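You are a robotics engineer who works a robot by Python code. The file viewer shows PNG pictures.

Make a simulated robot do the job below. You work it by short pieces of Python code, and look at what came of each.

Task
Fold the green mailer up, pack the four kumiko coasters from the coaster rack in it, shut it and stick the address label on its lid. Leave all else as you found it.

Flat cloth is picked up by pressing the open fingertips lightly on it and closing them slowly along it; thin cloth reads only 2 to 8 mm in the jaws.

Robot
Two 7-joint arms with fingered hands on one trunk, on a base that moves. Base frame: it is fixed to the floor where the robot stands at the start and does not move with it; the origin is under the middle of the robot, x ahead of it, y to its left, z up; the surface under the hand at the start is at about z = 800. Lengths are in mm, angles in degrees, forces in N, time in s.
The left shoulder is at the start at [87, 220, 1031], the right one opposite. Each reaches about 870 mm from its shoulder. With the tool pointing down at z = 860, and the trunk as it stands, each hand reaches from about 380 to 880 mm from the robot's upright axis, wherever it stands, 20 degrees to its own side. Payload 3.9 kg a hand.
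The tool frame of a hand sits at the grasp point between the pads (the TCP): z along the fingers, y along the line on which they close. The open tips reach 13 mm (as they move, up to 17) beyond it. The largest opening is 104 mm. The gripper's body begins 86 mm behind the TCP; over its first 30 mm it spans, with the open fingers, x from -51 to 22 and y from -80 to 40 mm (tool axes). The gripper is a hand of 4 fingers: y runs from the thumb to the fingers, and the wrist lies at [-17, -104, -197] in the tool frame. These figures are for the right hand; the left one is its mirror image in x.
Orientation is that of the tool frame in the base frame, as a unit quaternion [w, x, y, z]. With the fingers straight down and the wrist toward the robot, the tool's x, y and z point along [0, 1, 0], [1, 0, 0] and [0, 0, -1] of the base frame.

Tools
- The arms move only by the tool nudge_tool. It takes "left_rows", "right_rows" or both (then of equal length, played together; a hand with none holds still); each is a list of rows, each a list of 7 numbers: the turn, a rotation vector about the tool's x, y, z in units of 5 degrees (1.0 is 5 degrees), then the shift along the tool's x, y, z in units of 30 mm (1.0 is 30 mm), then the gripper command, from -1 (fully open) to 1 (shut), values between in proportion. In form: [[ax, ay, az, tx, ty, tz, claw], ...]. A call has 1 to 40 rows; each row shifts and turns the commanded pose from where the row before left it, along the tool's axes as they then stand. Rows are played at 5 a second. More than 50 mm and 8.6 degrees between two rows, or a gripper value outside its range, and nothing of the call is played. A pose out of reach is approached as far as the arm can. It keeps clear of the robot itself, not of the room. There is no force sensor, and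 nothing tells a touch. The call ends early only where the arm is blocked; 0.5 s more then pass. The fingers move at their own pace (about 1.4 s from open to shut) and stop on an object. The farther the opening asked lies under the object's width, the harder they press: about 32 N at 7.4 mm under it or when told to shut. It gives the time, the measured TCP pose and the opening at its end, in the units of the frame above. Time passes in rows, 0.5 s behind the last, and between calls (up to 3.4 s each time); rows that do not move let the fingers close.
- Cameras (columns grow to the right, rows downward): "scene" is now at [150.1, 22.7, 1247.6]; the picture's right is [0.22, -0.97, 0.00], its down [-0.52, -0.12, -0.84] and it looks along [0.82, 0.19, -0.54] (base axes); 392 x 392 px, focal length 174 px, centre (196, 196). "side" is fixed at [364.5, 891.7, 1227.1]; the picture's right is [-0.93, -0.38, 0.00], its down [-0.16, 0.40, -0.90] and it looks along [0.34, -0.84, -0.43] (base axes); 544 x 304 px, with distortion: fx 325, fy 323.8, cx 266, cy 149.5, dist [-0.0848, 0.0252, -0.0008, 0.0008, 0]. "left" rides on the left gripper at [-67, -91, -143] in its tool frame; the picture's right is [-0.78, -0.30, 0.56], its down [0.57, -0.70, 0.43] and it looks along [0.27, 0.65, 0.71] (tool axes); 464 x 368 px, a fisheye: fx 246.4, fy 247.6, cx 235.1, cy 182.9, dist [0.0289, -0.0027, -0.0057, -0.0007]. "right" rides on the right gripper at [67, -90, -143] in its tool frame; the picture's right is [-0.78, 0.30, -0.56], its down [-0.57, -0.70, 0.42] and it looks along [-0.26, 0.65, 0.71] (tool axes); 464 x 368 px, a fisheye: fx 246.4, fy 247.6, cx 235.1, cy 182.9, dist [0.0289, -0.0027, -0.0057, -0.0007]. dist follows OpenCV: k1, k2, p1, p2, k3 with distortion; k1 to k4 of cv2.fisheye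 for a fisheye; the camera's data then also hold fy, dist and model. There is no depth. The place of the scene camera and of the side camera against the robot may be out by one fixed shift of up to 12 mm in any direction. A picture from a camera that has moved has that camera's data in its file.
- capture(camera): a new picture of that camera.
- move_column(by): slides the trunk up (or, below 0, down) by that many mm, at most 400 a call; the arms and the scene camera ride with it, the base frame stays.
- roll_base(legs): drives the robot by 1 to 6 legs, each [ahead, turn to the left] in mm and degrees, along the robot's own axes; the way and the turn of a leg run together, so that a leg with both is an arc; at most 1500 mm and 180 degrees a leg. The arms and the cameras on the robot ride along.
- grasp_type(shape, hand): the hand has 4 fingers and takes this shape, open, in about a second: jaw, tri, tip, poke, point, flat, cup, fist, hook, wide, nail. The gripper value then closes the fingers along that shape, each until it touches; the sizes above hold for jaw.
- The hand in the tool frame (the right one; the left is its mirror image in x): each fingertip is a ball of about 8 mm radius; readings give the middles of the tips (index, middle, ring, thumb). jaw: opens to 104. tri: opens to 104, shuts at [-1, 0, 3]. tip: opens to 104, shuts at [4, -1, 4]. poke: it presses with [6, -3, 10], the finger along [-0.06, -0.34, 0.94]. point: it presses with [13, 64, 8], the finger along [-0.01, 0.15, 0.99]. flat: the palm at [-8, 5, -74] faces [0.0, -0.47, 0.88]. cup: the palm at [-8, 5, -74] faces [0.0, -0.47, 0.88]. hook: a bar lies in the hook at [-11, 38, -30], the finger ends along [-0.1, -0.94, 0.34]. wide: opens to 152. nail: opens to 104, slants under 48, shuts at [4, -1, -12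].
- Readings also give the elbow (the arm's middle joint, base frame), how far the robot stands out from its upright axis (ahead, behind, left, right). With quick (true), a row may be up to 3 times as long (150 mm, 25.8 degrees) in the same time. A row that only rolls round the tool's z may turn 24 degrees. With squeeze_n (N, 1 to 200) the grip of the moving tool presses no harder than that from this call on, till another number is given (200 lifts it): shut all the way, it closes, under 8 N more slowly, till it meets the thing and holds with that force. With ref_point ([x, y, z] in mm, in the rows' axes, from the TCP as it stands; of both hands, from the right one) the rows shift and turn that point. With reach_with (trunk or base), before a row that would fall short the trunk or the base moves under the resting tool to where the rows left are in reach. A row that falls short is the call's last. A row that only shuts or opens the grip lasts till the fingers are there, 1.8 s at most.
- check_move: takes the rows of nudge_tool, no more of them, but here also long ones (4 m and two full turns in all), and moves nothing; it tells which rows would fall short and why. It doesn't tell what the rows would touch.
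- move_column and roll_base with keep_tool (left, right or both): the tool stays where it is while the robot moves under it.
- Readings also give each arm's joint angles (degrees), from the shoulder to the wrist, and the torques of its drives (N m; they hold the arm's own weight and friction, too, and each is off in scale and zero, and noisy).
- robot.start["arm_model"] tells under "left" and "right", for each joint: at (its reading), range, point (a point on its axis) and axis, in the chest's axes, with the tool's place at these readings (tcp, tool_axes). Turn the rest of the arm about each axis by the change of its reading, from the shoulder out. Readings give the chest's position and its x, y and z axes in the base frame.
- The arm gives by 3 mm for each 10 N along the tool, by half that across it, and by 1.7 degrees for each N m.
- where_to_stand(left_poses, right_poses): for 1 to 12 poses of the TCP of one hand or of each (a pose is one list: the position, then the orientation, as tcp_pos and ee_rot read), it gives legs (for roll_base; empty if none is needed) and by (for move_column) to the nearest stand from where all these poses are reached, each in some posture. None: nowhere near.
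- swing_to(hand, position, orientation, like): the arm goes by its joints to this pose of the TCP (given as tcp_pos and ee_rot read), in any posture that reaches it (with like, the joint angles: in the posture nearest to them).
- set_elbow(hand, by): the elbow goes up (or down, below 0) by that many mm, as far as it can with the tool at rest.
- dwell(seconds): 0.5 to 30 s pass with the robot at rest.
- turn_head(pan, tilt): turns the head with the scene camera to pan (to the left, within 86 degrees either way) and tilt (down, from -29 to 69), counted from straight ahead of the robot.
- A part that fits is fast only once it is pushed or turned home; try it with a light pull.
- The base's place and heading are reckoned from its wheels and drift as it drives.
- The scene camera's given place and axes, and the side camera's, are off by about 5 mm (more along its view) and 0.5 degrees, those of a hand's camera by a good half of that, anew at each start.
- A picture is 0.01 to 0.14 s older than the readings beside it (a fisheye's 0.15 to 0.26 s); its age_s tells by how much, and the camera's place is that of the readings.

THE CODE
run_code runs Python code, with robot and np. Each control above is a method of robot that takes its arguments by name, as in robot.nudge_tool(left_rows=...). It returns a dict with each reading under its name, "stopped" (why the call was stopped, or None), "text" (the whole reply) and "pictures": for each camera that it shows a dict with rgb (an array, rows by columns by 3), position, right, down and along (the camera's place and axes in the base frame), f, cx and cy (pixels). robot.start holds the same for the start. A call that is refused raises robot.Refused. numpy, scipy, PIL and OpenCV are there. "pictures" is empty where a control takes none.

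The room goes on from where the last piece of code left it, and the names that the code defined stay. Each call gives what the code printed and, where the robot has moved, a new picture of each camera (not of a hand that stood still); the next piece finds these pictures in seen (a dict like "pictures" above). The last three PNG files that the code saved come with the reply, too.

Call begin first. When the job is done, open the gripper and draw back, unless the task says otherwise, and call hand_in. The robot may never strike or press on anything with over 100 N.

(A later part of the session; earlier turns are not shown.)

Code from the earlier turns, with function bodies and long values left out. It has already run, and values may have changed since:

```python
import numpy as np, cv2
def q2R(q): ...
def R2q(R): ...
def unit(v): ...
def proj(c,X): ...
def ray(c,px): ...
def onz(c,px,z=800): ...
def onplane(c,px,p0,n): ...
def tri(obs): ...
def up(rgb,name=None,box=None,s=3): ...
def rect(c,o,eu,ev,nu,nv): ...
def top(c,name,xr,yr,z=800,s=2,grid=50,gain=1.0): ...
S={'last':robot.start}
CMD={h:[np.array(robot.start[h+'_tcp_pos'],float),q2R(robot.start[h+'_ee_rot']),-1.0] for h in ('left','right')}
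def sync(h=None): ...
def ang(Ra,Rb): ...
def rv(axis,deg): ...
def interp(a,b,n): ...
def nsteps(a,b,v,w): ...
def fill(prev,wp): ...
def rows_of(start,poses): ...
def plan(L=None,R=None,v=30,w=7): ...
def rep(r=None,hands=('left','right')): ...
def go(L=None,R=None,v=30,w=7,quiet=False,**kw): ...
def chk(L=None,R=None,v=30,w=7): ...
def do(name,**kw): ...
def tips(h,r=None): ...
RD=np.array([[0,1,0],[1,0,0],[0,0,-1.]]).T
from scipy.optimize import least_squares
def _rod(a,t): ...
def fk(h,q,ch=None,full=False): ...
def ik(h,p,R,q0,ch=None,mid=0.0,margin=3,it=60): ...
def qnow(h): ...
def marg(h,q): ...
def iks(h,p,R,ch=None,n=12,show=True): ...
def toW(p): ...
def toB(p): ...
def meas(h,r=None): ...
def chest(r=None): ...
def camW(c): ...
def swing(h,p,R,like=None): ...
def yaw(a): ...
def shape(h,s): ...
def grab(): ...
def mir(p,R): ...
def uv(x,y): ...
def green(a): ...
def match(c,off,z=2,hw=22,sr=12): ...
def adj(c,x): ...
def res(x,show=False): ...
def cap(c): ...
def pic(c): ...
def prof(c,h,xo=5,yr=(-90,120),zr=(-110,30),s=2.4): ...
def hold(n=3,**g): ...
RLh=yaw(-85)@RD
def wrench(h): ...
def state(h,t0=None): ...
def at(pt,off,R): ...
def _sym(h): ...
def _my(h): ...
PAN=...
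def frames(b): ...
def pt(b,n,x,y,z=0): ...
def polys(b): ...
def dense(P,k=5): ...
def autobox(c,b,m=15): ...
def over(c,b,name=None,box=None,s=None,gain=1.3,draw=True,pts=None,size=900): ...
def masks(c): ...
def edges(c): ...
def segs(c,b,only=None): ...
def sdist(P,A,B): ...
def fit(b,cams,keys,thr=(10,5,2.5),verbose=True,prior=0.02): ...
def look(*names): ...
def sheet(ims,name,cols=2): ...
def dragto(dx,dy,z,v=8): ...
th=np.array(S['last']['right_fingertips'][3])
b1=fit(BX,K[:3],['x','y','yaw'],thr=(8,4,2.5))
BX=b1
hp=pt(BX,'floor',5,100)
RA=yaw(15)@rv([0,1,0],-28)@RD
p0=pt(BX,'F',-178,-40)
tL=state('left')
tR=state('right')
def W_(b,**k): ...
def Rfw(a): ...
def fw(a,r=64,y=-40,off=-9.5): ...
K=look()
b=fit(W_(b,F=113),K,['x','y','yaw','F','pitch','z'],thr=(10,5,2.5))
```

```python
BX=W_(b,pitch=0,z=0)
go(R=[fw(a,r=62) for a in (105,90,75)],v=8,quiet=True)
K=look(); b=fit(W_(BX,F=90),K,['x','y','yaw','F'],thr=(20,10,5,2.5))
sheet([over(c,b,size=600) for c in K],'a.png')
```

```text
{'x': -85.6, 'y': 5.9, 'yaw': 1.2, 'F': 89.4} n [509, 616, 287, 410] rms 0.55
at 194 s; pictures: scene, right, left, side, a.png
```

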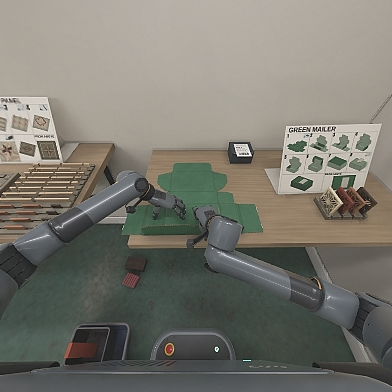

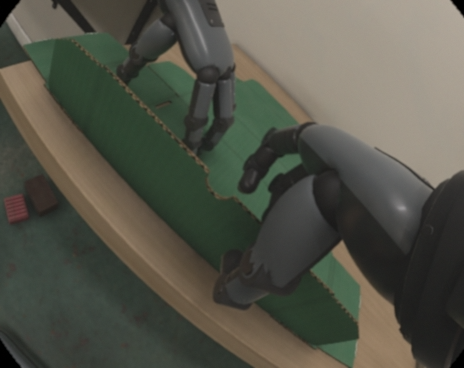

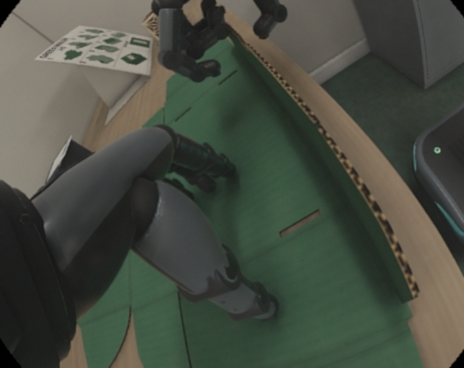

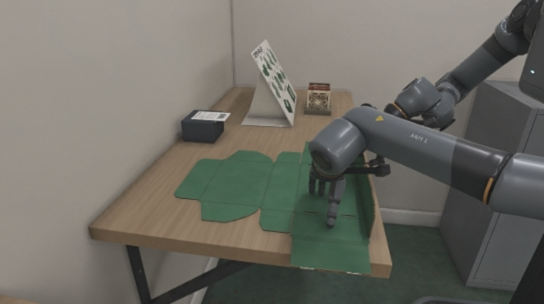

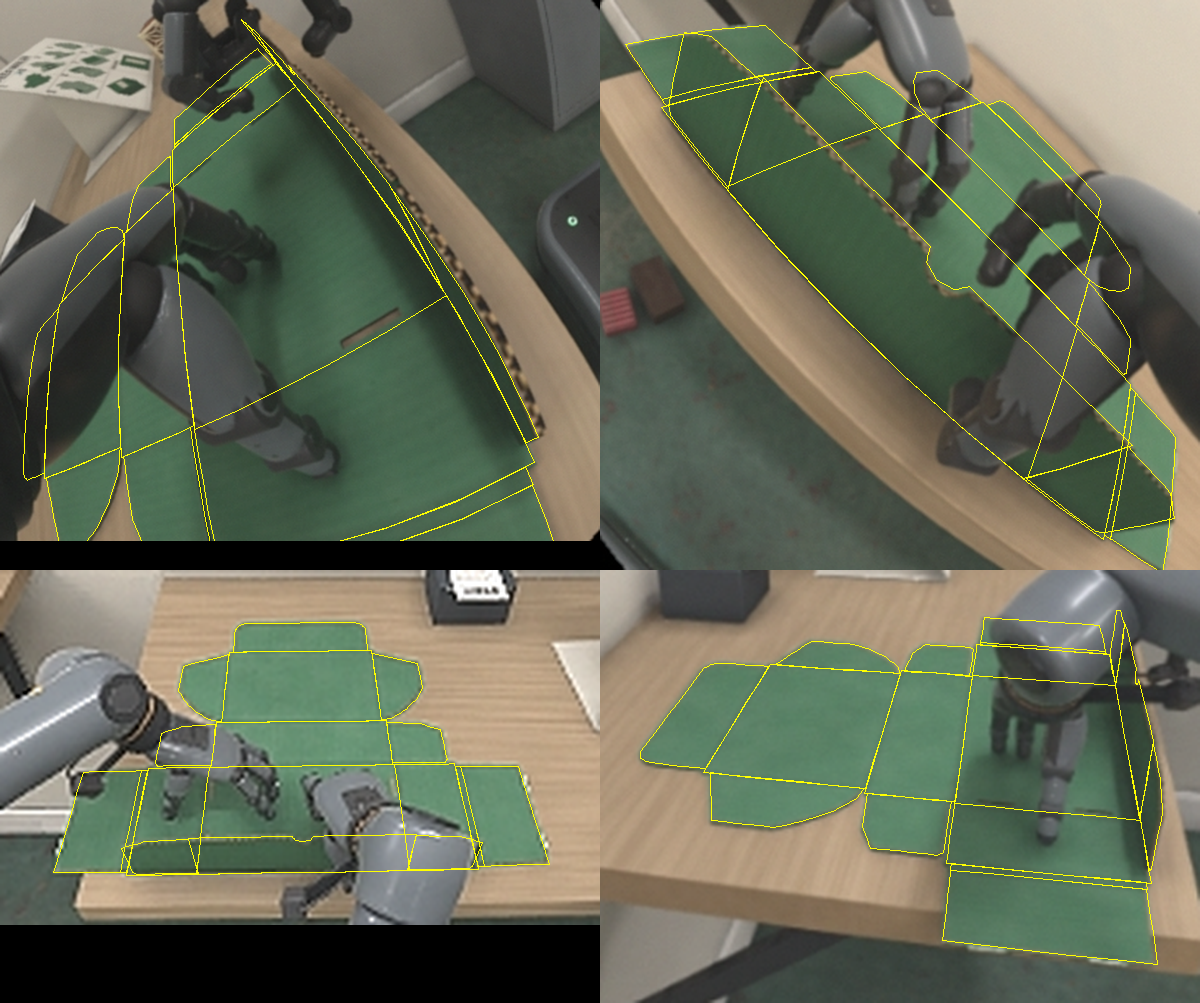

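```python
BX=b
go(R=[[CMD['right'][0]+[10,0,70]]],L=[[CMD['left'][0]+[0,0,15]],[CMD['left'][0]+[0,20,140]],[(-60,260,170)]],quiet=True)
shape('right','jaw'); hold(4,right=0.2)
Rg=yaw(BX['yaw'])@RD
g=pt(BX,'F',-77.3-55,-45)
go(R=[[g+[0,0,70],Rg],[g]],v=20); print(tips('right'),g)
K=look(); b=fit(BX,K,['x','y','yaw','F'],thr=(8,4,2.5))
top(K[2],'a.png',(-300,500),(-800,800),0,0.8,grid=100)
```

```text
right jaw [[11.5, 58.6, 3.3], [-11.2, 54.0, 4.5], [-34.4, 50.5, 1.7], [-0.1, -59.1, 2.3]]
right w 41.4 [[9.1, 28.9, 4.1], [-10.6, 28.6, 3.9], [-32.5, 28.8, 0.3], [-0.4, -29.2, 2.6]]
right p [-160.6  -38.5   57. ] err [1.9 2.2 0.7] rot 0.4 w 41.3 q [23, 34, -57, 121, 3, -87, 68]
[[-131.90804125  -28.78428692   53.09155589]
 [-131.79920973  -48.4866743    53.24675703]
 [-131.16474508  -70.38602416   56.80005554]
 [-189.8056024   -39.49390504   54.22579264]] [-162.52390547  -40.73751932   56.29656993]
{'x': -86.0, 'y': 5.7, 'yaw': 1.2, 'F': 89.2} n [338, 392, 324, 415] rms 0.60
at 206 s; pictures: scene, right, left, side, a.png
```

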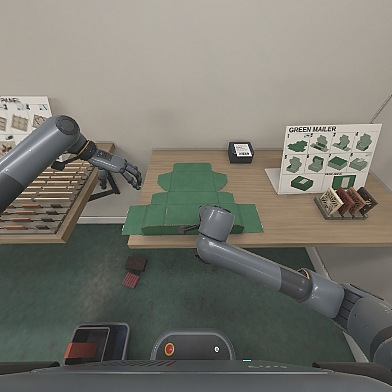

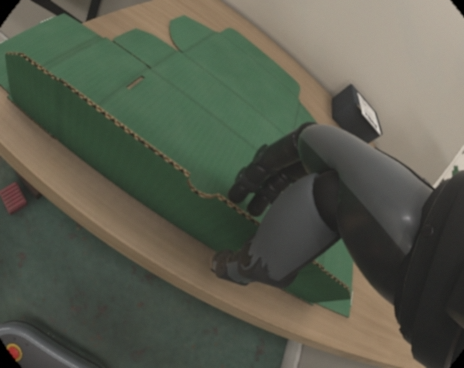

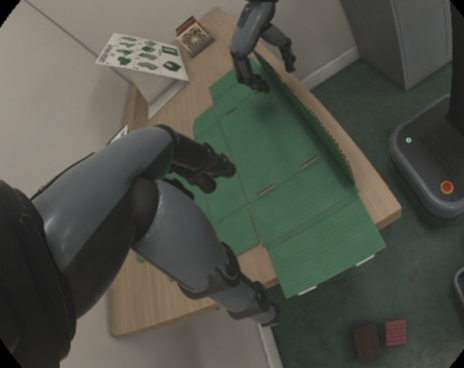

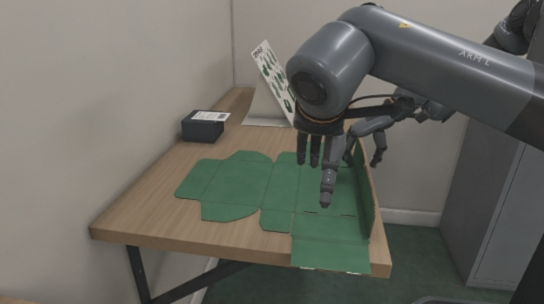

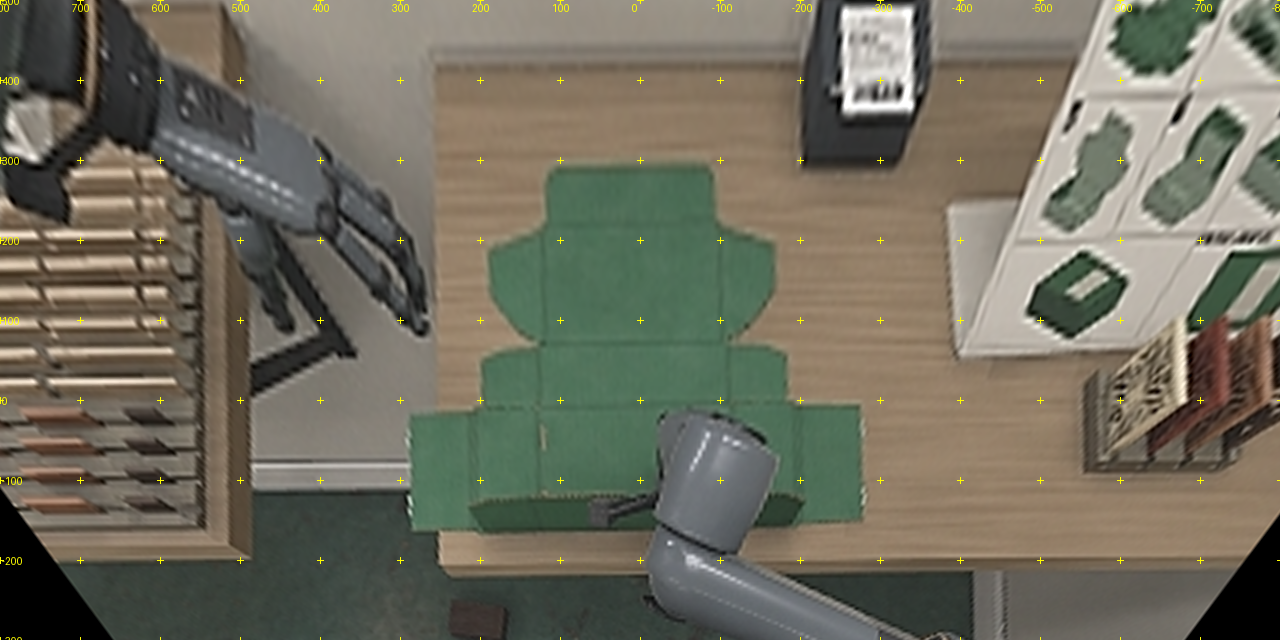

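```python
hold(8,right=1,squeeze_n=12); print(tips('right'))
g0=CMD['right'][0].copy()
go(R=[[g0+[0,105,0.5]]],v=8)
K=look(); b=fit(W_(BX,y=BX['y']+105),K,['x','y','yaw','F'],thr=(15,8,4,2.5))
sheet([over(c,b,size=600) for c in K],'a.png')
```

```text
right w 0.1 [[7.3, 2.3, 3.8], [-11.2, 4.7, 4.2], [-29.8, 3.9, 1.6], [-0.1, -11.4, 3.1]]
[[-158.4762226   -31.14573625   53.1083748 ]
 [-155.66669477  -49.58851419   52.73354794]
 [-156.0710278   -68.20031104   55.34075579]
 [-172.0134582   -38.84568866   53.73605726]]
right p [-161.3   66.2   58.6] err [1.2 1.9 1.8] rot 0.3 w 0.1 q [31, 17, -64, 108, 0, -92, 73]
{'x': -78.5, 'y': 94.5, 'yaw': -9.5, 'F': 88.2} n [369, 703, 304, 373] rms 0.56
at 217 s; pictures: scene, right, side, a.png
```

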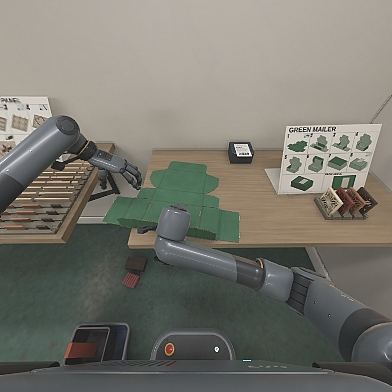

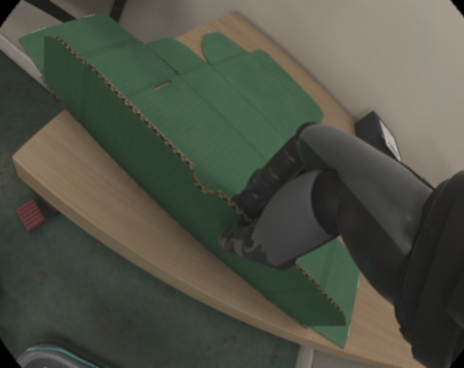

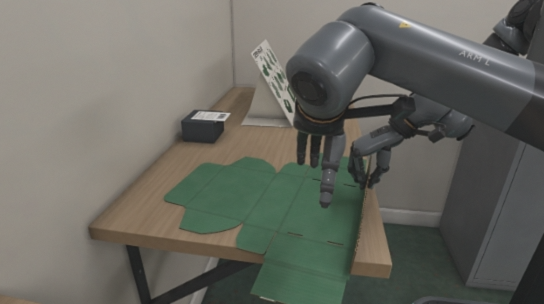

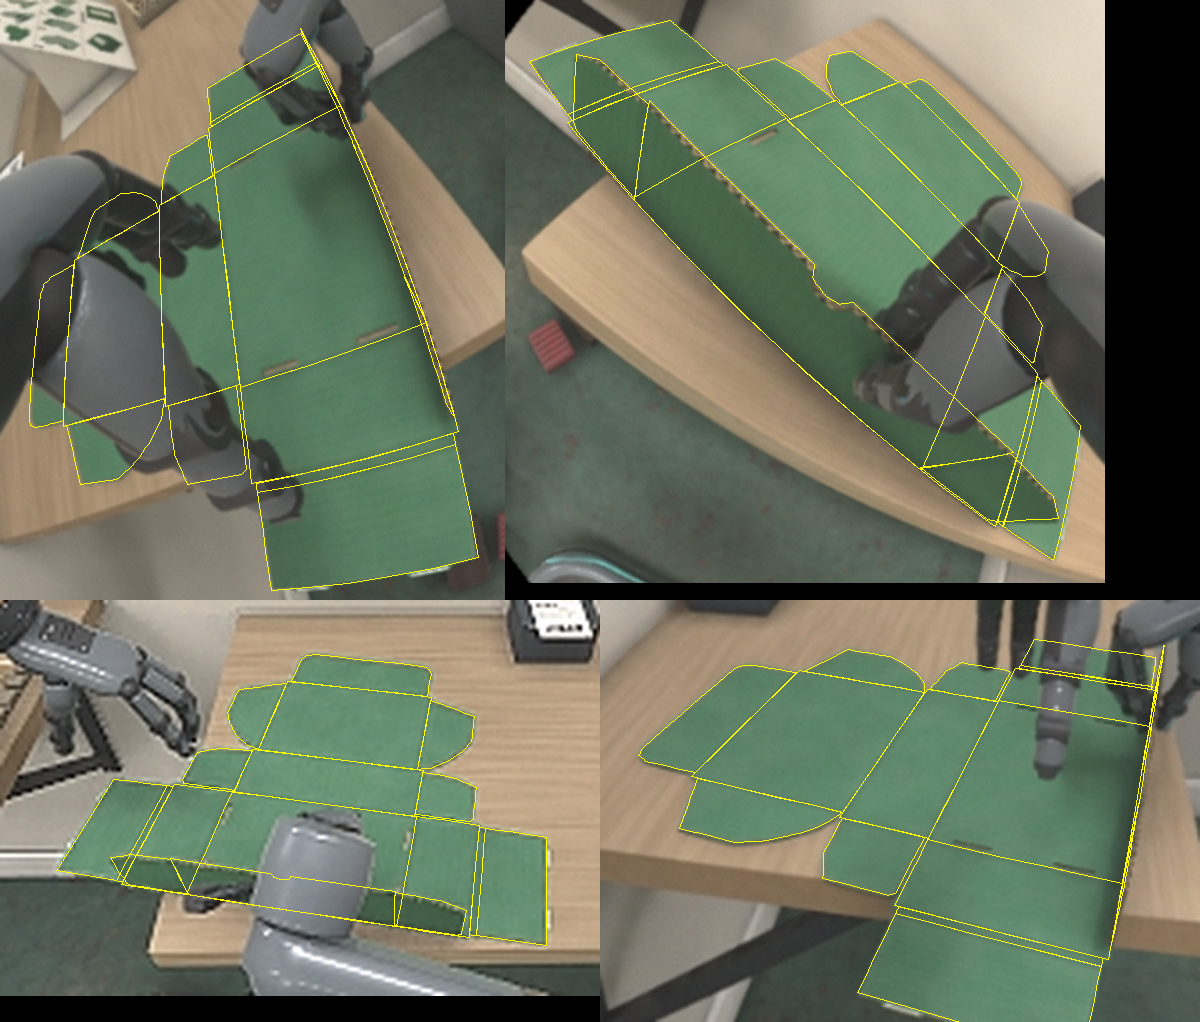

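```python
print(S['last']['right_fingertips'])
go(R=[[g0+[8,108,0.5],yaw(20)@Rg]],v=5,w=3)
K=look(); b=fit(W_(b,yaw=2,y=110,x=-80),K,['x','y','yaw','F'],thr=(20,10,4,2.5))
print(S['last']['right_fingertips'])
sheet([over(c,b,size=500) for c in K],'a.png')
```

```text
[[7.4, 4.8, 4.8], [-10.9, 2.9, 3.6], [-29.5, 0.0, -1.3], [0.6, -10.1, 3.2]]
right p [-154.2   68.2   58.5] err [0.3 0.9 1.7] rot 0.5 w 0.1 q [34, 24, -63, 111, 10, -80, 57]
{'x': -84.0, 'y': 114.3, 'yaw': 3.9, 'F': 91.3} n [222, 572, 273, 331] rms 0.68
[[7.4, 4.8, 4.8], [-11.4, 0.8, 2.1], [-29.5, 0.0, -1.3], [-0.1, -11.7, 3.1]]
at 224 s; pictures: scene, right, side, a.png
```

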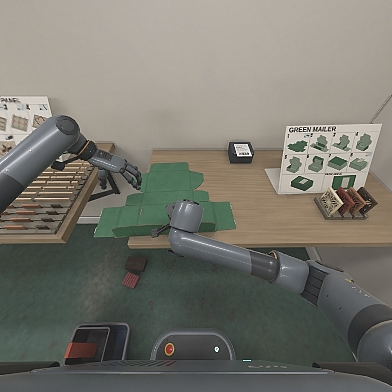

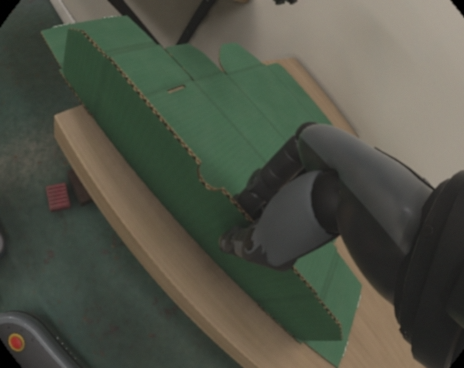

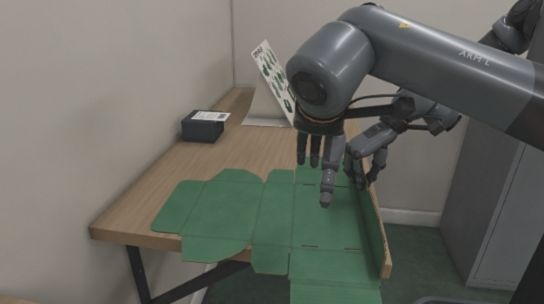

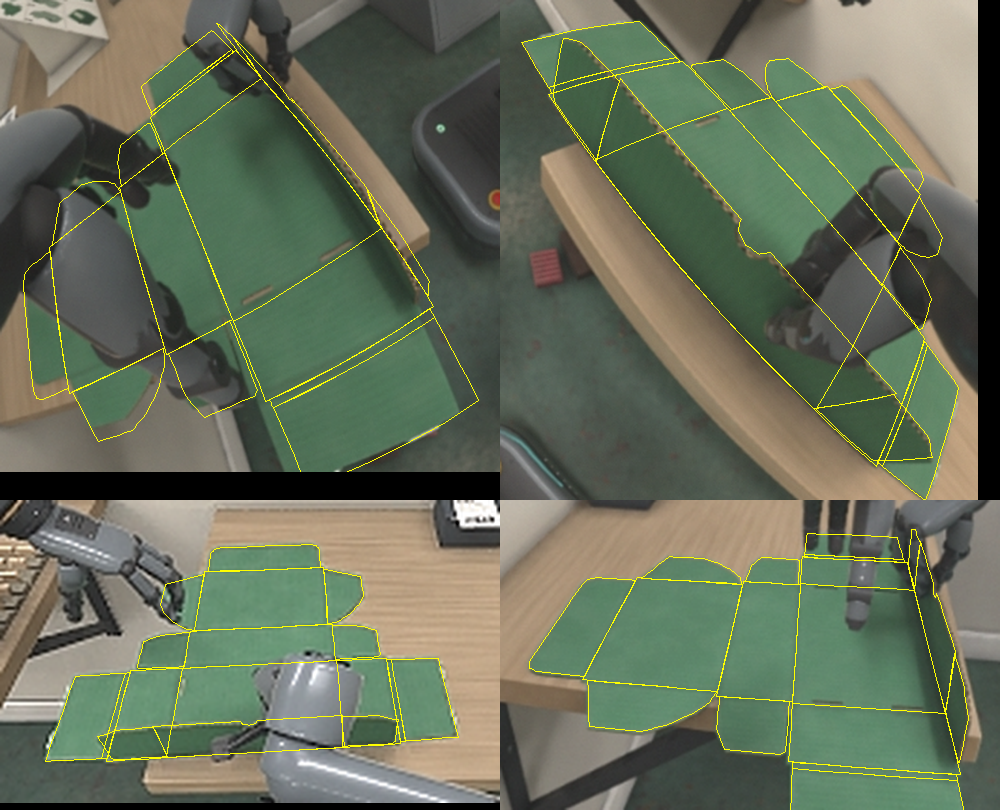

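```python
lib6 = r'''
def look(*names):
    do('dwell',seconds=0.5)
    return [cap(n) for n in (names or ('left','right','scene','side'))]
def _cap(a,b,r,k=4): return [(*(np.array(a,float)+(np.array(b,float)-np.array(a,float))*t),r) for t in np.linspace(0,1,k)]
def handmodel(h,tp=None,nail=None):
    if tp is None: tp=S['last'][h+'_fingertips']; nail=S['last'][h+'_shape']=='nail'
    tp=np.array(tp,float).copy()
    if h=='left': tp[:,0]*=-1
    out=[]; lab=[]
    def add(l,x): out.extend(x); lab.extend([l]*len(x))
    for i,xf in enumerate((10,-11,-32)):
        m=np.array([xf,35,-77.]); t=tp[i]
        if t[2]<-35 and t[1]<10: pip=np.array([t[0],31,-30.]); dip=np.array([t[0],4,-29.])
        else:
            d=t-m; L=np.linalg.norm(d); u=d/L; n=unit(np.array([0,u[2],-u[1]]))
            s=np.sqrt(max(0,92**2-L*L))*0.42
            pip=m+u*L*(0.52 if L>75 else 0.6)+n*s; dip=m+u*L*(0.8 if L>75 else 0.92)+n*s*(0.6 if L>75 else 0.8)
        add('f%d'%i,_cap(m,pip,10,5)+_cap(pip,dip,9,3)[1:]+_cap(dip,t,8.5,3)[1:-1]); add('t%d'%i,[(*t,8)])
    t=tp[3]; c=np.array([4,-24,-90.])
    if t[1]>15 and t[0]>30: mcp=np.array([30,10,-68.]); ip=(mcp+2*t)/3
    elif t[1]>15: mcp=np.array([10,-10,-44.]); ip=np.array([17,12,-22.])
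    elif t[2]<-25: mcp=np.array([8,-40,-46.]); ip=np.array([12,-18,-22.])
    elif nail and t[2]<-5: mcp=np.array([2,-42+0.2*(t[1]+10),-47.]); ip=np.array([t[0],t[1]-21,-17.])
    else: mcp=np.array([2,-22+0.3*t[1],-45.]); ip=mcp+(t-mcp)*0.62
    add('th',_cap(c,mcp,16,4)+_cap(mcp,ip,11,3)[1:]+_cap(ip,t,9,3)[1:-1]); add('t3',[(*t,8)])
    for xf in (8,-13,-35): add('palm',_cap((xf,28,-82),(xf*0.7-4,-50,-122),15,6))
    add('wrist',_cap((-17,-62,-140),(-17,-75,-158),36,2)+[(-17,-104,-197,50)])
    add('cam',_cap((0,-80,-150),(67,-92,-146),8,4)+[(70,-96,-151,22)])
    out=np.array(out)
    if h=='left': out[:,0]*=-1
    return out,lab
def hworld(hm,p,R): return hm[0][:,:3]@R.T+p,hm[0][:,3]
from matplotlib.path import Path as _Path
'''
lib6=lib6.replace("from matplotlib.path import Path as _Path\n","")+r'''
def inpoly(P,poly):
    poly=np.array(poly,float); A=poly; B=np.roll(poly,-1,0)
    c=((A[:,1]>P[:,None,1])!=(B[:,1]>P[:,None,1]))&(P[:,None,0]<(B[:,0]-A[:,0])*(P[:,None,1]-A[:,1])/(B[:,1]-A[:,1]+1e-12)+A[:,0])
    return c.sum(1)%2==1
def clear(hm,p,R,b,skip=(),top=4,table=True):
    X,r=hworld(hm,p,R); lab=np.array(hm[1]); res={}
    T=frames(b); D={}
    for n in PAN:
        Q=(X-T[n][1])@T[n][0]; poly=np.array(PAN[n][3],float)
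        d2=np.where(inpoly(Q[:,:2],poly),0,sdist(Q[:,:2],poly,np.roll(poly,-1,0)))
        D[n]=np.hypot(d2,Q[:,2])-r-1.3
    if table:
        D['table']=np.sqrt(np.maximum(0,-200-X[:,0])**2+np.maximum(0,X[:,1]-252)**2+np.maximum(0,X[:,2])**2)-r
        D['table2']=np.sqrt(np.maximum(0,-200-X[:,0])**2+np.maximum(0,512-X[:,1])**2+np.maximum(0,X[:,2]-30)**2)-r
    for n,d in D.items():
        for l in set(hm[1]):
            if any(s==l or s==n or s==(l,n) for s in skip): continue
            res[(l,n)]=d[lab==l].min()
    o=sorted(res.items(),key=lambda kv:kv[1])[:top]
    return [(str(k[0])+'-'+k[1],round(float(v))) for k,v in o]
def hh(hmL,pL,RL,hmR,pR,RR):
    A,ra=hworld(hmL,pL,RL); B,rb=hworld(hmR,pR,RR)
    D=np.linalg.norm(A[:,None]-B,axis=-1)-ra[:,None]-rb; i,j=np.unravel_index(D.argmin(),D.shape)
    return (hmL[1][i],hmR[1][j],round(float(D.min())))
def track(h,poses,q0=None,ch=None):
    q=qnow(h) if q0 is None else q0; out=[]
    for p,R in poses:
        q,ep,er,pts=ik(h,np.asarray(p,float),R,q,ch,mid=0.15,it=40); out.append((q.copy(),ep,er,pts))
    return out
TIPS={'jaw':[[12,59,3],[-11,60,4],[-35,60,0],[0,-60,1]],'jawc':[[7,4,4],[-11,4,4],[-30,4,0],[0,-9,3]],
 'nail':[[10,30,-12],[-11,-3,-46],[-30,-7,-54],[1,-32,-12.5]],'tip':[[12,59,3],[-11,-3,-46],[-30,-7,-54],[0,-60,1]],
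 'tipc':[[7,5,4],[-11,-3,-46],[-30,-7,-54],[0,-8,3]],
 'point':[[13,63,0],[-11,-7,-55],[-30,-10,-59],[19,31,-26]],'poke':[[6.5,0,2],[-11,-3,-45],[-30,-7,-54],[10,-3,-38]],
 'flat':[[16,95,-21],[-11,105,-19],[-39,97,-24],[42,56,-46]]}
def TP(h,s):
    t=np.array(TIPS[s],float)
    if h=='left': t[:,0]*=-1
    return t
def HM(h,s): return handmodel(h,TP(h,s),s=='nail')
'''
open('lib6.py','w').write(lib6); exec(lib6)
hold(4,right=0.2); go(R=[[CMD['right'][0]+[0,0,80]]],quiet=True)
K=look(); BX=fit(b,K,['x','y','yaw','F'],thr=(10,4,2.5))
ims=[]
for c in K:
    X=np.vstack([hworld(handmodel(h),*meas(h))[0] for h in ('left','right')])
    ims.append(over(c,BX,size=700,box=(0,0,c['rgb'].shape[1],c['rgb'].shape[0]),pts=X))
sheet(ims[2:],'a.png')
print('floor boxes',onz(K[2],(135,268),-800),onz(K[2],(130,286),-800),'base front',onz(K[2],(195,332),-600),'bin',onz(K[2],(128,326),-650))
```

```text
right w 41.7 [[8.8, 29.4, 3.9], [-10.8, 28.4, 3.5], [-32.7, 28.2, 0.8], [0.3, -30.5, 2.9]]
{'x': -83.9, 'y': 115.4, 'yaw': 4.3, 'F': 88.9} n [348, 426, 231, 365] rms 0.64
floor boxes [ -11.1390223   471.63186036 -800.        ] [-142.07459646  478.43479199 -800.        ] base front [-425.55687332   -4.83983802 -600.        ] bin [-394.39721246  385.5197373  -650.        ]
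at 233 s; pictures: scene, right, side, a.png
```

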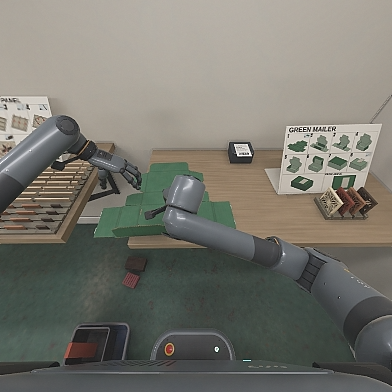

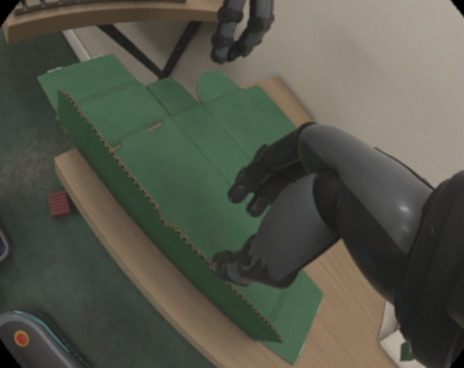

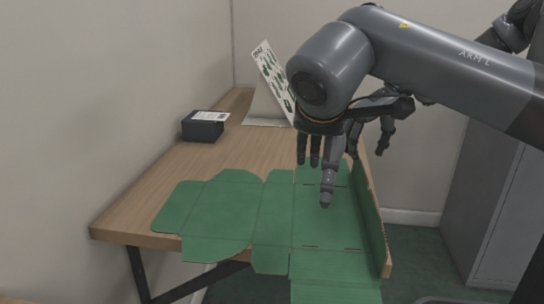

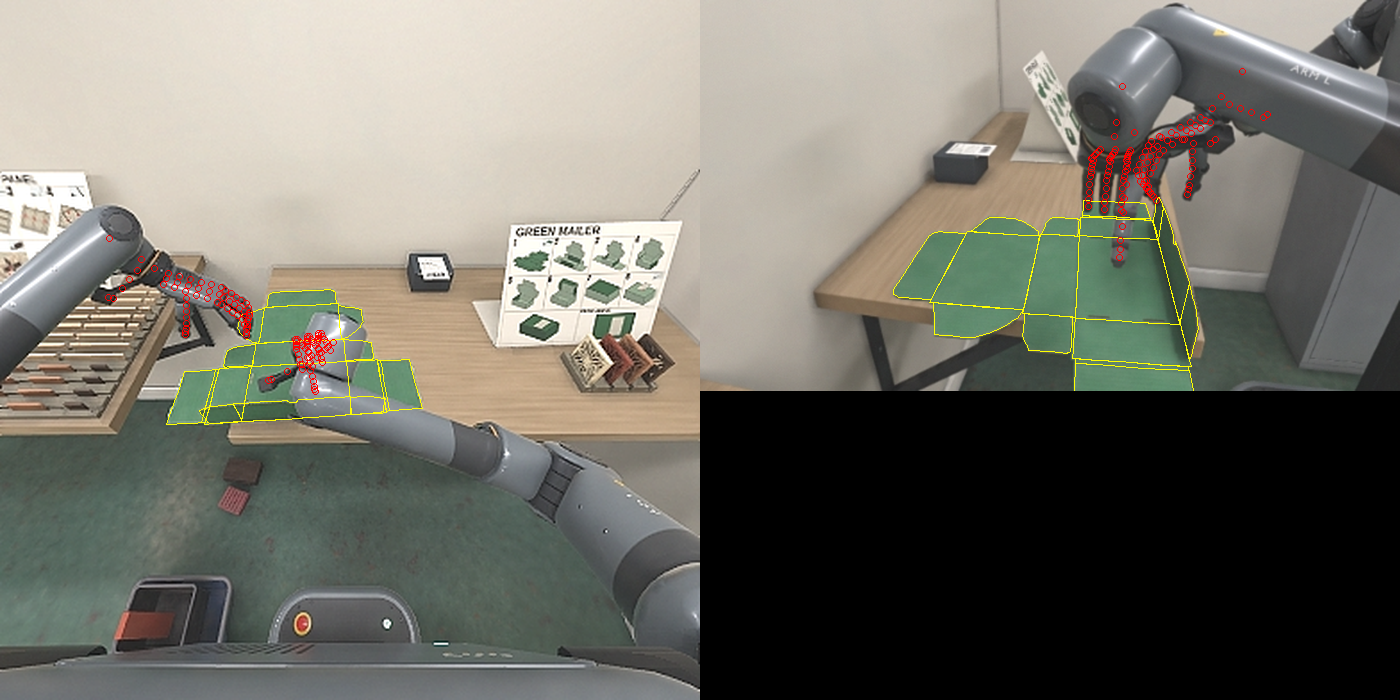

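```python
def Rb(b): return yaw(b['yaw'])
def level(R,a,c,ax):
    # turn about tool axis so that tool points a and c are at one height
    f=lambda t:((R@rv(ax,t[0]))@(np.array(a)-np.array(c)))[2]
    t=least_squares(lambda t:[f(t)],[0.1]).x[0]; return R@rv(ax,t)
cp,cR=chest(); ch=(np.array([-500,0,280.]),cR)
tR=TP('right','tip')
RH=level(Rb(BX)@rv([0,1,0],-28)@yaw(90)@RD,tR[0],tR[3],[1,0,0])
pH=at(pt(BX,'floor',-12,35,10),tR[0],RH)
iks('right',pH,RH,ch)
for B,l in ((0,0),(93,15),(105,15),(117,0),(120,0)):
    print(B,l,clear(HM('right','tip'),pH,RH,W_(BX,B=B,lid=l),skip=[('t0','floor'),('t3','floor'),('f0','floor'),('th','floor'),'table']))
thL=TP('left','nail')[3]
for yw in (-90,-65):
  def lw(a):
    R=Rb(BX)@rv([0,1,0],-max(0,a-(15 if yw==-90 else 8)))@yaw(yw)@rv([0,1,0],-28)@RD
    return at(pt(W_(BX,B=a),'B',232,166,-9.5),thL,R),R
  A=range(0,111,15); P=[lw(a) for a in A]
  for o in iks('left',*P[0],ch)[:2]:
    tr=track('left',P,o[0],ch)
    for a,t,p in zip(A,tr,P): print(a,t[0].round().astype(int),round(t[1]),round(t[2]),t[3][3].round(),t[3][5].round(),clear(HM('left','nail'),*p,W_(BX,B=a),skip=['t3'],top=3),hh(HM('left','nail'),*p,HM('right','tip'),pH,RH))
```

```text
right [112, 43, -110, 120, -139, 19, -142] margin 24 elbow [-154. -283.  425.] wrist [-148.  -32.  190.]
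   right [13, 12, -47, 130, 24, -79, -41] margin 14 elbow [-339. -258.    5.] wrist [-148.  -32.  190.]
   right [88, 51, -107, 131, 16, -30, 38] margin 13 elbow [-155. -356.  321.] wrist [-148.  -32.  190.]
0 0 [('palm-F', 17), ('th-F', 19), ('f0-F', 21), ('t3-OR', 29)]
93 15 [('palm-F', 17), ('th-F', 19), ('f0-F', 21), ('t3-OR', 29)]
105 15 [('wrist-WR', 14), ('wrist-lid', 15), ('palm-F', 17), ('wrist-T', 17)]
117 0 [('wrist-WR', 5), ('wrist-lid', 8), ('wrist-T', 11), ('palm-lid', 13)]
120 0 [('wrist-WR', -5), ('wrist-lid', -2), ('wrist-T', 1), ('palm-lid', 6)]
   left [61, 51, -87, 32, -8, 85, 64] margin 30 elbow [-187.  386.  211.] wrist [141. 450. 120.]
   left [49, 45, -23, 47, 117, -90, -87] margin 25 elbow [-200.  384.  178.] wrist [141. 450. 120.]
   left [81, 44, -126, 27, -154, -88, -113] margin 10 elbow [-148.  341.  275.] wrist [141. 450. 120.]
   left [80, 21, 124, 24, -43, -107, -115] margin 8 elbow [-131.  282.  247.] wrist [141. 450. 120.]
0 [ 61  51 -87  32  -8  85  64] 0 0 [-187.  386.  211.] [141. 450. 120.] [('th-WL', 1), ('t0-WL', 10), ('t0-lid', 10)] ('f0', 'f2', 211)
15 [ 62  57 -83  41 -11  82  69] 0 0 [-198.  407.  234.] [139. 449. 161.] [('th-WL', 1), ('f2-WL', 3), ('f1-WL', 7)] ('f0', 'f2', 209)
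30 [ 56  71 -72  65 -14  69  61] 0 0 [-249.  458.  257.] [ 92. 446. 199.] [('th-WL', 1), ('f2-WL', 3), ('f1-WL', 7)] ('f0', 'f2', 193)
45 [ 46  83 -63  83 -12  58  48] 0 0 [-303.  489.  276.] [ 36. 442. 224.] [('th-WL', 1), ('f2-WL', 3), ('f1-WL', 7)] ('f0', 'palm', 172)
60 [ 32  94 -51 100  -3  49  29] 0 0 [-357.  506.  301.] [-23. 437. 234.] [('th-WL', 1), ('f2-WL', 3), ('f1-WL', 7)] ('f0', 'palm', 143)
75 [ 10 108 -37 117  22  44  -6] 0 0 [-402.  503.  355.] [-84. 433. 228.] [('th-WL', 1), ('f2-WL', 3), ('f1-WL', 7)] ('f0', 'palm', 116)
90 [ 13 121 -50 131  45  50 -43] 0 0 [-419.  481.  414.] [-140.  428.  206.] [('th-WL', 1), ('f2-WL', 3), ('f1-WL', 7)] ('f0', 'palm', 93)
105 [ 13 125 -60 138  50  59 -70] 0 0 [-426.  475.  426.] [-189.  425.  171.] [('th-WL', 1), ('f2-WL', 3), ('f1-WL', 7)] ('f0', 'palm', 79)
0 [ 49  45 -23  47 117 -90 -87] 0 0 [-200.  384.  178.] [141. 450. 120.] [('th-WL', 1), ('t0-WL', 10), ('t0-lid', 10)] ('f0', 'f2', 211)
15 [ 48  48 -21  55 119 -90 -81] 0 0 [-209.  399.  185.] [139. 449. 161.] [('th-WL', 1), ('f2-WL', 3), ('f1-WL', 7)] ('f0', 'f2', 209)
30 [ 35  51  -8  78 114 -83 -82] 0 0 [-257.  427.  155.] [ 92. 446. 199.] [('th-WL', 1), ('f2-WL', 3), ('f1-WL', 7)] ('f0', 'f2', 193)
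45 [ 23  50   4  95 111 -79 -86] 0 0 [-302.  438.  127.] [ 36. 442. 224.] [('th-WL', 1), ('f2-WL', 3), ('f1-WL', 7)] ('f0', 'palm', 172)
60 [ 12  47  14 110 108 -75 -94] 0 0 [-349.  435.   98.] [-23. 437. 234.] [('th-WL', 1), ('f2-WL', 3), ('f1-WL', 7)] ('f0', 'palm', 143)
75 [   1   40   23  122  107  -73 -105] 0 0 [-397.  419.   67.] [-84. 433. 228.] [('th-WL', 1), ('f2-WL', 3), ('f1-WL', 7)] ('f0', 'palm', 116)
90 [ -10   36   28  132  112  -69 -121] 0 0 [-457.  404.   54.] [-140.  428.  206.] [('th-WL', 1), ('f2-WL', 3), ('f1-WL', 7)] ('f0', 'palm', 93)
105 [ -20   28   32  137  118  -69 -142] 0 0 [-512.  368.   41.] [-189.  425.  171.] [('th-WL', 1), ('f2-WL', 3), ('f1-WL', 7)] ('f0', 'palm', 79)
   left [43, 64, -61, 63, -19, 51, 80] margin 61 elbow [-259.  451.  202.] wrist [ 77. 438. 120.]
   left [27, 40, -2, 78, 95, -70, -61] margin 45 elbow [-273.  394.  101.] wrist [ 77. 438. 120.]
   left [91, 61, -130, 60, -146, -55, -114] margin 17 elbow [-185.  396.  341.] wrist [ 77. 438. 120.]
0 [ 43  64 -61  63 -19  51  80] 0 0 [-259.  451.  202.] [ 77. 438. 120.] [('th-WL', -1), ('t0-WL', 10), ('t0-lid', 10)] ('cam', 'f0', 226)
15 [ 40  70 -56  72 -18  46  76] 0 0 [-280.  469.  216.] [ 59. 437. 154.] [('th-WL', -2), ('f2-WL', 6), ('t0-WL', 7)] ('cam', 'f0', 226)
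30 [ 28  75 -43  86 -13  39  60] 0 0 [-323.  488.  217.] [ 16. 434. 172.] [('th-WL', -2), ('f2-WL', 6), ('t0-WL', 7)] ('cam', 'f0', 213)
45 [ 12  76 -27  98  -7  34  42] 0 0 [-369.  498.  205.] [-29. 430. 178.] [('th-WL', -2), ('f2-WL', 6), ('t0-WL', 7)] ('f0', 'palm', 191)
60 [ -4  70 -12 107  -7  34  26] 0 0 [-415.  493.  174.] [-75. 427. 172.] [('th-WL', -2), ('f2-WL', 6), ('t0-WL', 7)] ('f0', 'palm', 162)
75 [-14  59  -2 112 -12  39  13] 0 0 [-460.  471.  132.] [-117.  423.  155.] [('th-WL', -2), ('f2-WL', 6), ('t0-WL', 7)] ('f0', 'palm', 133)
90 [-20  46   3 115 -20  49   2] 0 0 [-498.  432.   89.] [-154.  421.  127.] [('th-WL', -2), ('f2-WL', 6), ('t0-WL', 7)] ('f0', 'palm', 109)
105 [-24  35   6 115 -25  62 -10] 0 0 [-525.  387.   57.] [-182.  419.   90.] [('th-WL', -2), ('cam-IL', 4), ('f2-WL', 6)] ('f0', 'palm', 93)
0 [ 27  40  -2  78  95 -70 -61] 0 0 [-273.  394.  101.] [ 77. 438. 120.] [('th-WL', -1), ('t0-WL', 10), ('t0-lid', 10)] ('cam', 'f0', 226)
15 [ 24  41   2  86  95 -68 -61] 0 0 [-288.  403.   97.] [ 59. 437. 154.] [('th-WL', -2), ('f2-WL', 6), ('t0-WL', 7)] ('cam', 'f0', 226)
30 [ 16  39   9  99  95 -64 -69] 0 0 [-322.  402.   76.] [ 16. 434. 172.] [('th-WL', -2), ('f2-WL', 6), ('t0-WL', 7)] ('cam', 'f0', 213)
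45 [  9  34  16 110  96 -62 -79] 0 0 [-356.  388.   52.] [-29. 430. 178.] [('th-WL', -2), ('f2-WL', 6), ('t0-WL', 7)] ('f0', 'palm', 191)
60 [  3  26  22 119  99 -63 -93] 0 0 [-389.  360.   27.] [-75. 427. 172.] [('th-WL', -2), ('f2-WL', 6), ('t0-WL', 7)] ('f0', 'palm', 162)
75 [  -3   18   28  126  106  -66 -110] 0 0 [-422.  325.    8.] [-117.  423.  155.] [('th-WL', -2), ('f2-WL', 6), ('t0-WL', 7)] ('f0', 'palm', 133)
90 [  -8    8   33  129  115  -73 -128] 0 0 [-449.  279.   -5.] [-154.  421.  127.] [('th-WL', -2), ('f2-WL', 6), ('t0-WL', 7)] ('f0', 'palm', 109)
105 [ -10   -3   38  130  122  -86 -144] 0 0 [-460.  226.   -9.] [-182.  419.   90.] [('th-WL', -2), ('cam-IL', 4), ('f2-WL', 6)] ('f0', 'palm', 93)
at 233 s; pictures: none, as the robot has not moved
```

```python
go(L=[[(-90,300,280),yaw(-75)@RD]],R=[[(-170,20,260),yaw(45)@RD]])
r=do('roll_base',legs=[[115,0]]); r=do('move_column',by=-90); sync(); print(chest()[0]); rep()
shape('left','nail'); shape('right','tip')
hold(4,left=0.1)
K=look(); b1=fit(BX,K[:3],['x','y','yaw','F'],thr=(8,4,2.5)); b2=fit(BX,K[3:],['x','y','yaw'],thr=(8,4,2.5))
```

```text
left p [-94.3 298.3 281.7] err [-4.3 -1.7  1.7] rot 0.4 w 97.5 q [40, 74, -17, 101, 111, -86, -43]
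right p [-170.6   20.5  260.5] err [-0.6  0.5  0.5] rot 0.5 w 41.7 q [44, 31, -36, 131, 47, -96, 31]
[-527.03841912    3.07527182  314.8       ]
left p [ 21.6 299.5 191.7] err [0. 0. 0.] rot 0.0 w 97.5 q [40, 74, -17, 100, 111, -86, -43]
right p [-54.3  21.8 172. ] err [0. 0. 0.] rot 0.0 w 41.7 q [44, 31, -36, 130, 47, -96, 31]
left nail [[-11.8, 57.8, 3.0], [11.0, -2.8, -43.7], [30.3, -6.8, -49.2], [-0.2, -60.1, 1.1]]
right tip [[11.7, 58.7, 2.6], [-10.9, -4.3, -42.5], [-29.9, -7.1, -51.1], [0.2, -59.5, 0.9]]
left w 47.0 [[-10.5, 30.0, -11.8], [11.7, -3.2, -46.2], [29.3, -7.4, -54.7], [-1.6, -32.7, -13.3]]
{'x': -83.3, 'y': 115.5, 'yaw': 4.3, 'F': 89.6} n [379, 330, 310] rms 0.39
{'x': -82.7, 'y': 116.9, 'yaw': 4.4} n [369] rms 0.44
at 245 s; pictures: scene, right, left, side
```

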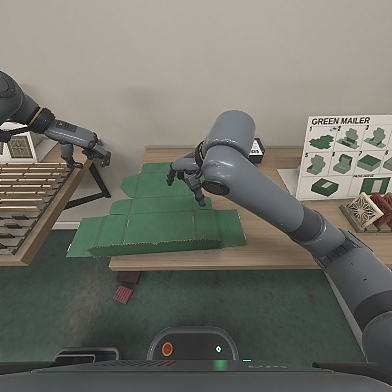

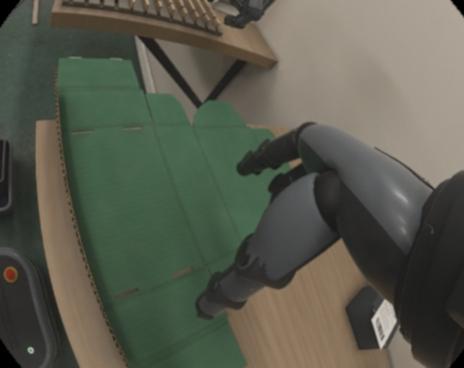

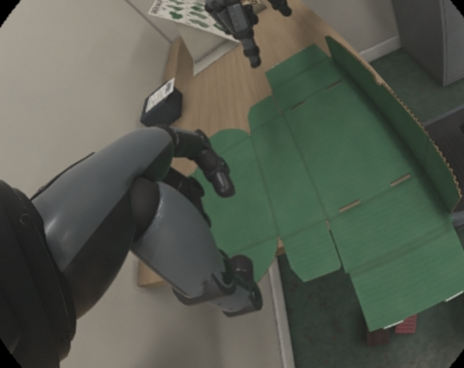

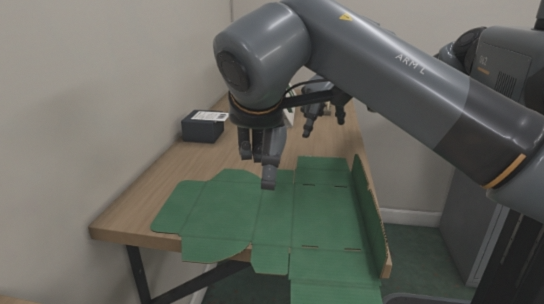

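```python
BX=b1
thL=np.array(S['last']['left_fingertips'][3])
def lw(a,y=165,off=-9.5,x=234):
    R=Rb(BX)@rv([0,1,0],-min(85,max(0,a-8)))@yaw(-75)@rv([0,1,0],-32)@RD
    return [at(pt(W_(BX,B=a),'B',x,y,off),thL,R),R]
p,R=lw(0,y=200,off=150)
o=iks('left',p,R)
tR=np.array(S['last']['right_fingertips'])
RH=level(Rb(BX)@rv([0,1,0],-28)@yaw(90)@RD,tR[0],tR[3],[1,0,0])
pH=at(pt(BX,'floor',-14,35,10),tR[0],RH)
chk(R=[[pH+[-10,0,90],RH],[pH]])
```

```text
left [61, 63, -70, 45, -13, 74, 81] margin 41 elbow [-241.  433.  288.] wrist [100. 488. 269.]
   left [47, 49, -7, 60, 112, -84, -66] margin 31 elbow [-241.  412.  226.] wrist [100. 488. 269.]
   left [98, 56, -137, 40, -143, -80, -104] margin 10 elbow [-198.  374.  398.] wrist [100. 488. 269.]
   left [95, 24, 128, 39, -45, -107, -105] margin 8 elbow [-152.  272.  359.] wrist [100. 488. 269.]
every row is in reach
right fingertips at the last pose, as now bent (base frame): [[437.0, 326.0, 809.0], [454.0, 264.0, 860.0], [468.0, 264.0, 876.0], [482.0, 217.0, 810.0]]
at 245 s; pictures: scene, side
```

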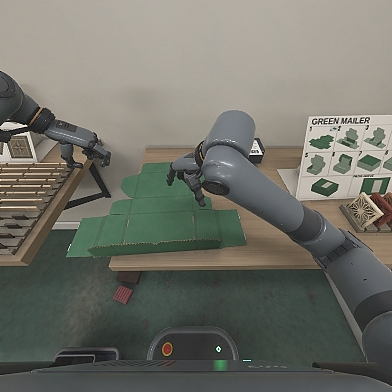

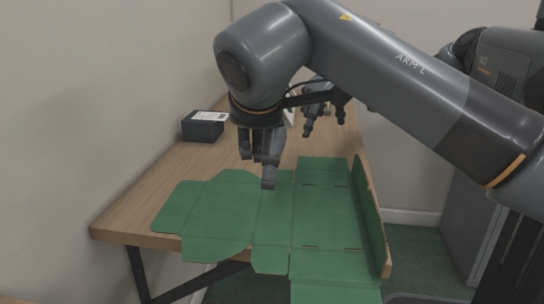

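```python
swing('left',p+[0,0,30],R,like=o[0][0])
go(R=[[pH+[-25,0,90],RH],[pH+[-5,0,12]]],v=20); tR0=state('right')
go(R=[[pH+[0,0,-3]]],v=4,quiet=True); state('right',tR0)
go(R=[[pH+[0,0,-6]]],v=4,quiet=True); state('right',tR0)
go(L=[lw(0,y=203,off=40),lw(0,y=203,off=-14)],v=20); print(tips('left'),tips('right'))
chk(L=[lw(0,off=-14)]+[lw(a) for a in range(0,106,15)])
```

```text
left p [147.2 300.9 186.7] err [-0.8  0.7 -0.6] rot 0.3 w 46.8 q [64, 65, -70, 46, -14, 75, 84]
right p [-88.4  90.6  27.7] err [ 1.3 -0.9 -0.1] rot 0.2 w 99.5 q [35, 36, -62, 128, 33, -58, -18]
right cmd [-89.7  91.6  27.8] err [ 1.3 -0.9 -0.1] tipz [23.1 73.2 88.6 23.3] 
right cmd [-84.7  91.6  12.8] err [-1.7 -0.6  2.7] tipz [11.  61.  76.4 11.1] F [ 4.   5.1 -7.7]
right cmd [-84.7  91.6   9.8] err [-1.8 -0.3  5.3] tipz [10.8 60.5 75.9 10.5] F [ 0.4  1.3 -9. ]
left p [156.3 298.3  61.9] err [ 8.5 -4.8 68.6] rot 1.9 w 46.8 q [56, 51, -71, 29, -12, 78, 70]
STOPPED stopped in row 11 (left hand): the arm was blocked; the commanded pose is now the measured one
time_s: 257.8
left_tcp_pos: [658.5, 524.9, 861.9]
left_ee_rot: [0.269, 0.926, 0.249, 0.088]
left_gripper_width: 46.8
left_shape: nail
left_fingertips: [[-10.5, 30.0, -11.8], [11.7, -3.2, -46.2], [29.3, -7.4, -54.7], [-1.6, -32.7, -13.3]]
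left_joint angles: [56.5, 50.9, -71.2, 29.2, -11.7, 77.5, 69.9]
left_joint torques: [17.42, 9.2, 5.61, 0.89, 1.34, 0.28, -0.01]
left_elbow: [268.7, 545.1, 1035.3]
right_tcp_pos: [461.7, 274.7, 817.3]
right_ee_rot: [0.236, -0.14, 0.959, 0.075]
right_gripper_width: 91.5
right_shape: tip
right_fingertips: [[10.9, 46.3, 6.4], [-11.4, -3.8, -45.8], [-29.4, -7.7, -5
[[151.78034309 276.88563118  87.77111673]
 [157.27907727 328.02560539  99.29964485]
 [171.122413   341.41079523 104.67074797]
 [143.64738982 330.65946923  55.2906701 ]] [[-98.23073767 138.6639844   10.12336413]
 [-97.5113905   84.08238469  62.58736621]
 [-85.03571073  80.29639816  77.91197779]
 [-80.56745131  33.43624622  11.34869349]]
every row is in reach
left fingertips at the last pose, as now bent (base frame): [[444.0, 408.0, 963.0], [421.0, 453.0, 972.0], [414.0, 464.0, 989.0], [460.0, 468.0, 955.0]]
at 259 s; pictures: scene, right, left, side
```

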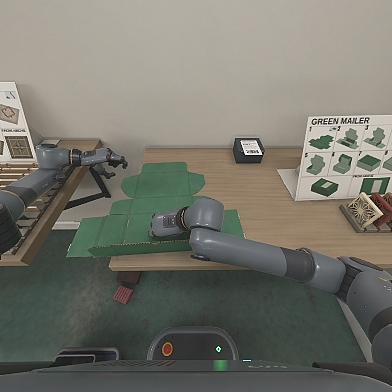

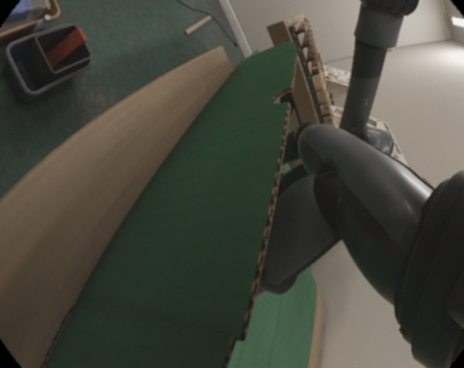

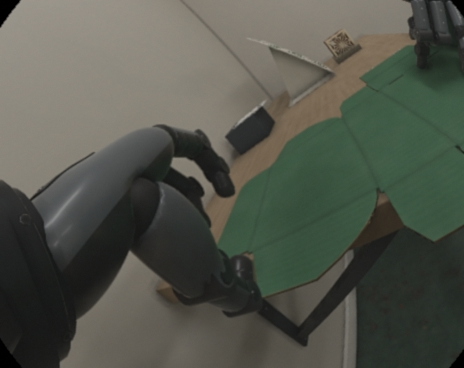

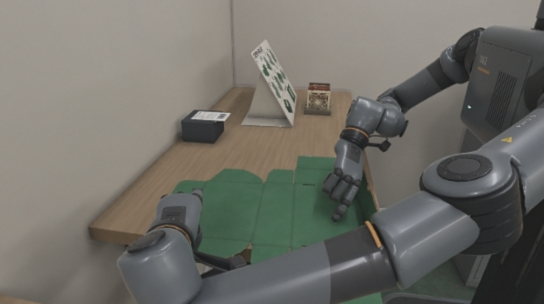

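```python
print(S['last']['text'][:200])
q=qnow('left'); print(fk('left',q,None,True)[2].round())
t=ik('left',*lw(0,y=203,off=-14),q); print(t[0].round(),t[1],t[2],t[3].round())
do('turn_head',pan=45,tilt=35); c=cap('scene'); up(c,'a.png',None,3)
do('turn_head',pan=0,tilt=48)
up(K[2],'b.png',(0,60,140,280),5)
up(cap('scene'),'c.png',(0,60,140,280),5)
```

```text
time_s: 257.8
left_tcp_pos: [658.5, 524.9, 861.9]
left_ee_rot: [0.269, 0.926, 0.249, 0.088]
left_gripper_width: 46.8
left_shape: nail
left_fingertips: [[-10.5, 30.0, -11.8], [11.7, -3.2, -46.2], [29.3
[[-458.  156.  314.]
 [-441.  223.  323.]
 [-381.  281.  299.]
 [-222.  394.  236.]
 [-129.  447.  199.]
 [ 105.  486.  170.]
 [ 123.  437.  151.]]
[  64.   41. -138.   18.   51.   84.   57.] 0.010059263247425546 0.003243383932569063 [[-458.  156.  314.]
 [-439.  222.  325.]
 [-368.  266.  302.]
 [-205.  357.  220.]
 [-112.  412.  184.]
 [ 100.  491.  105.]
 [ 117.  442.   85.]]
at 267 s; pictures: scene, right, side, a.png, b.png, c.png
```

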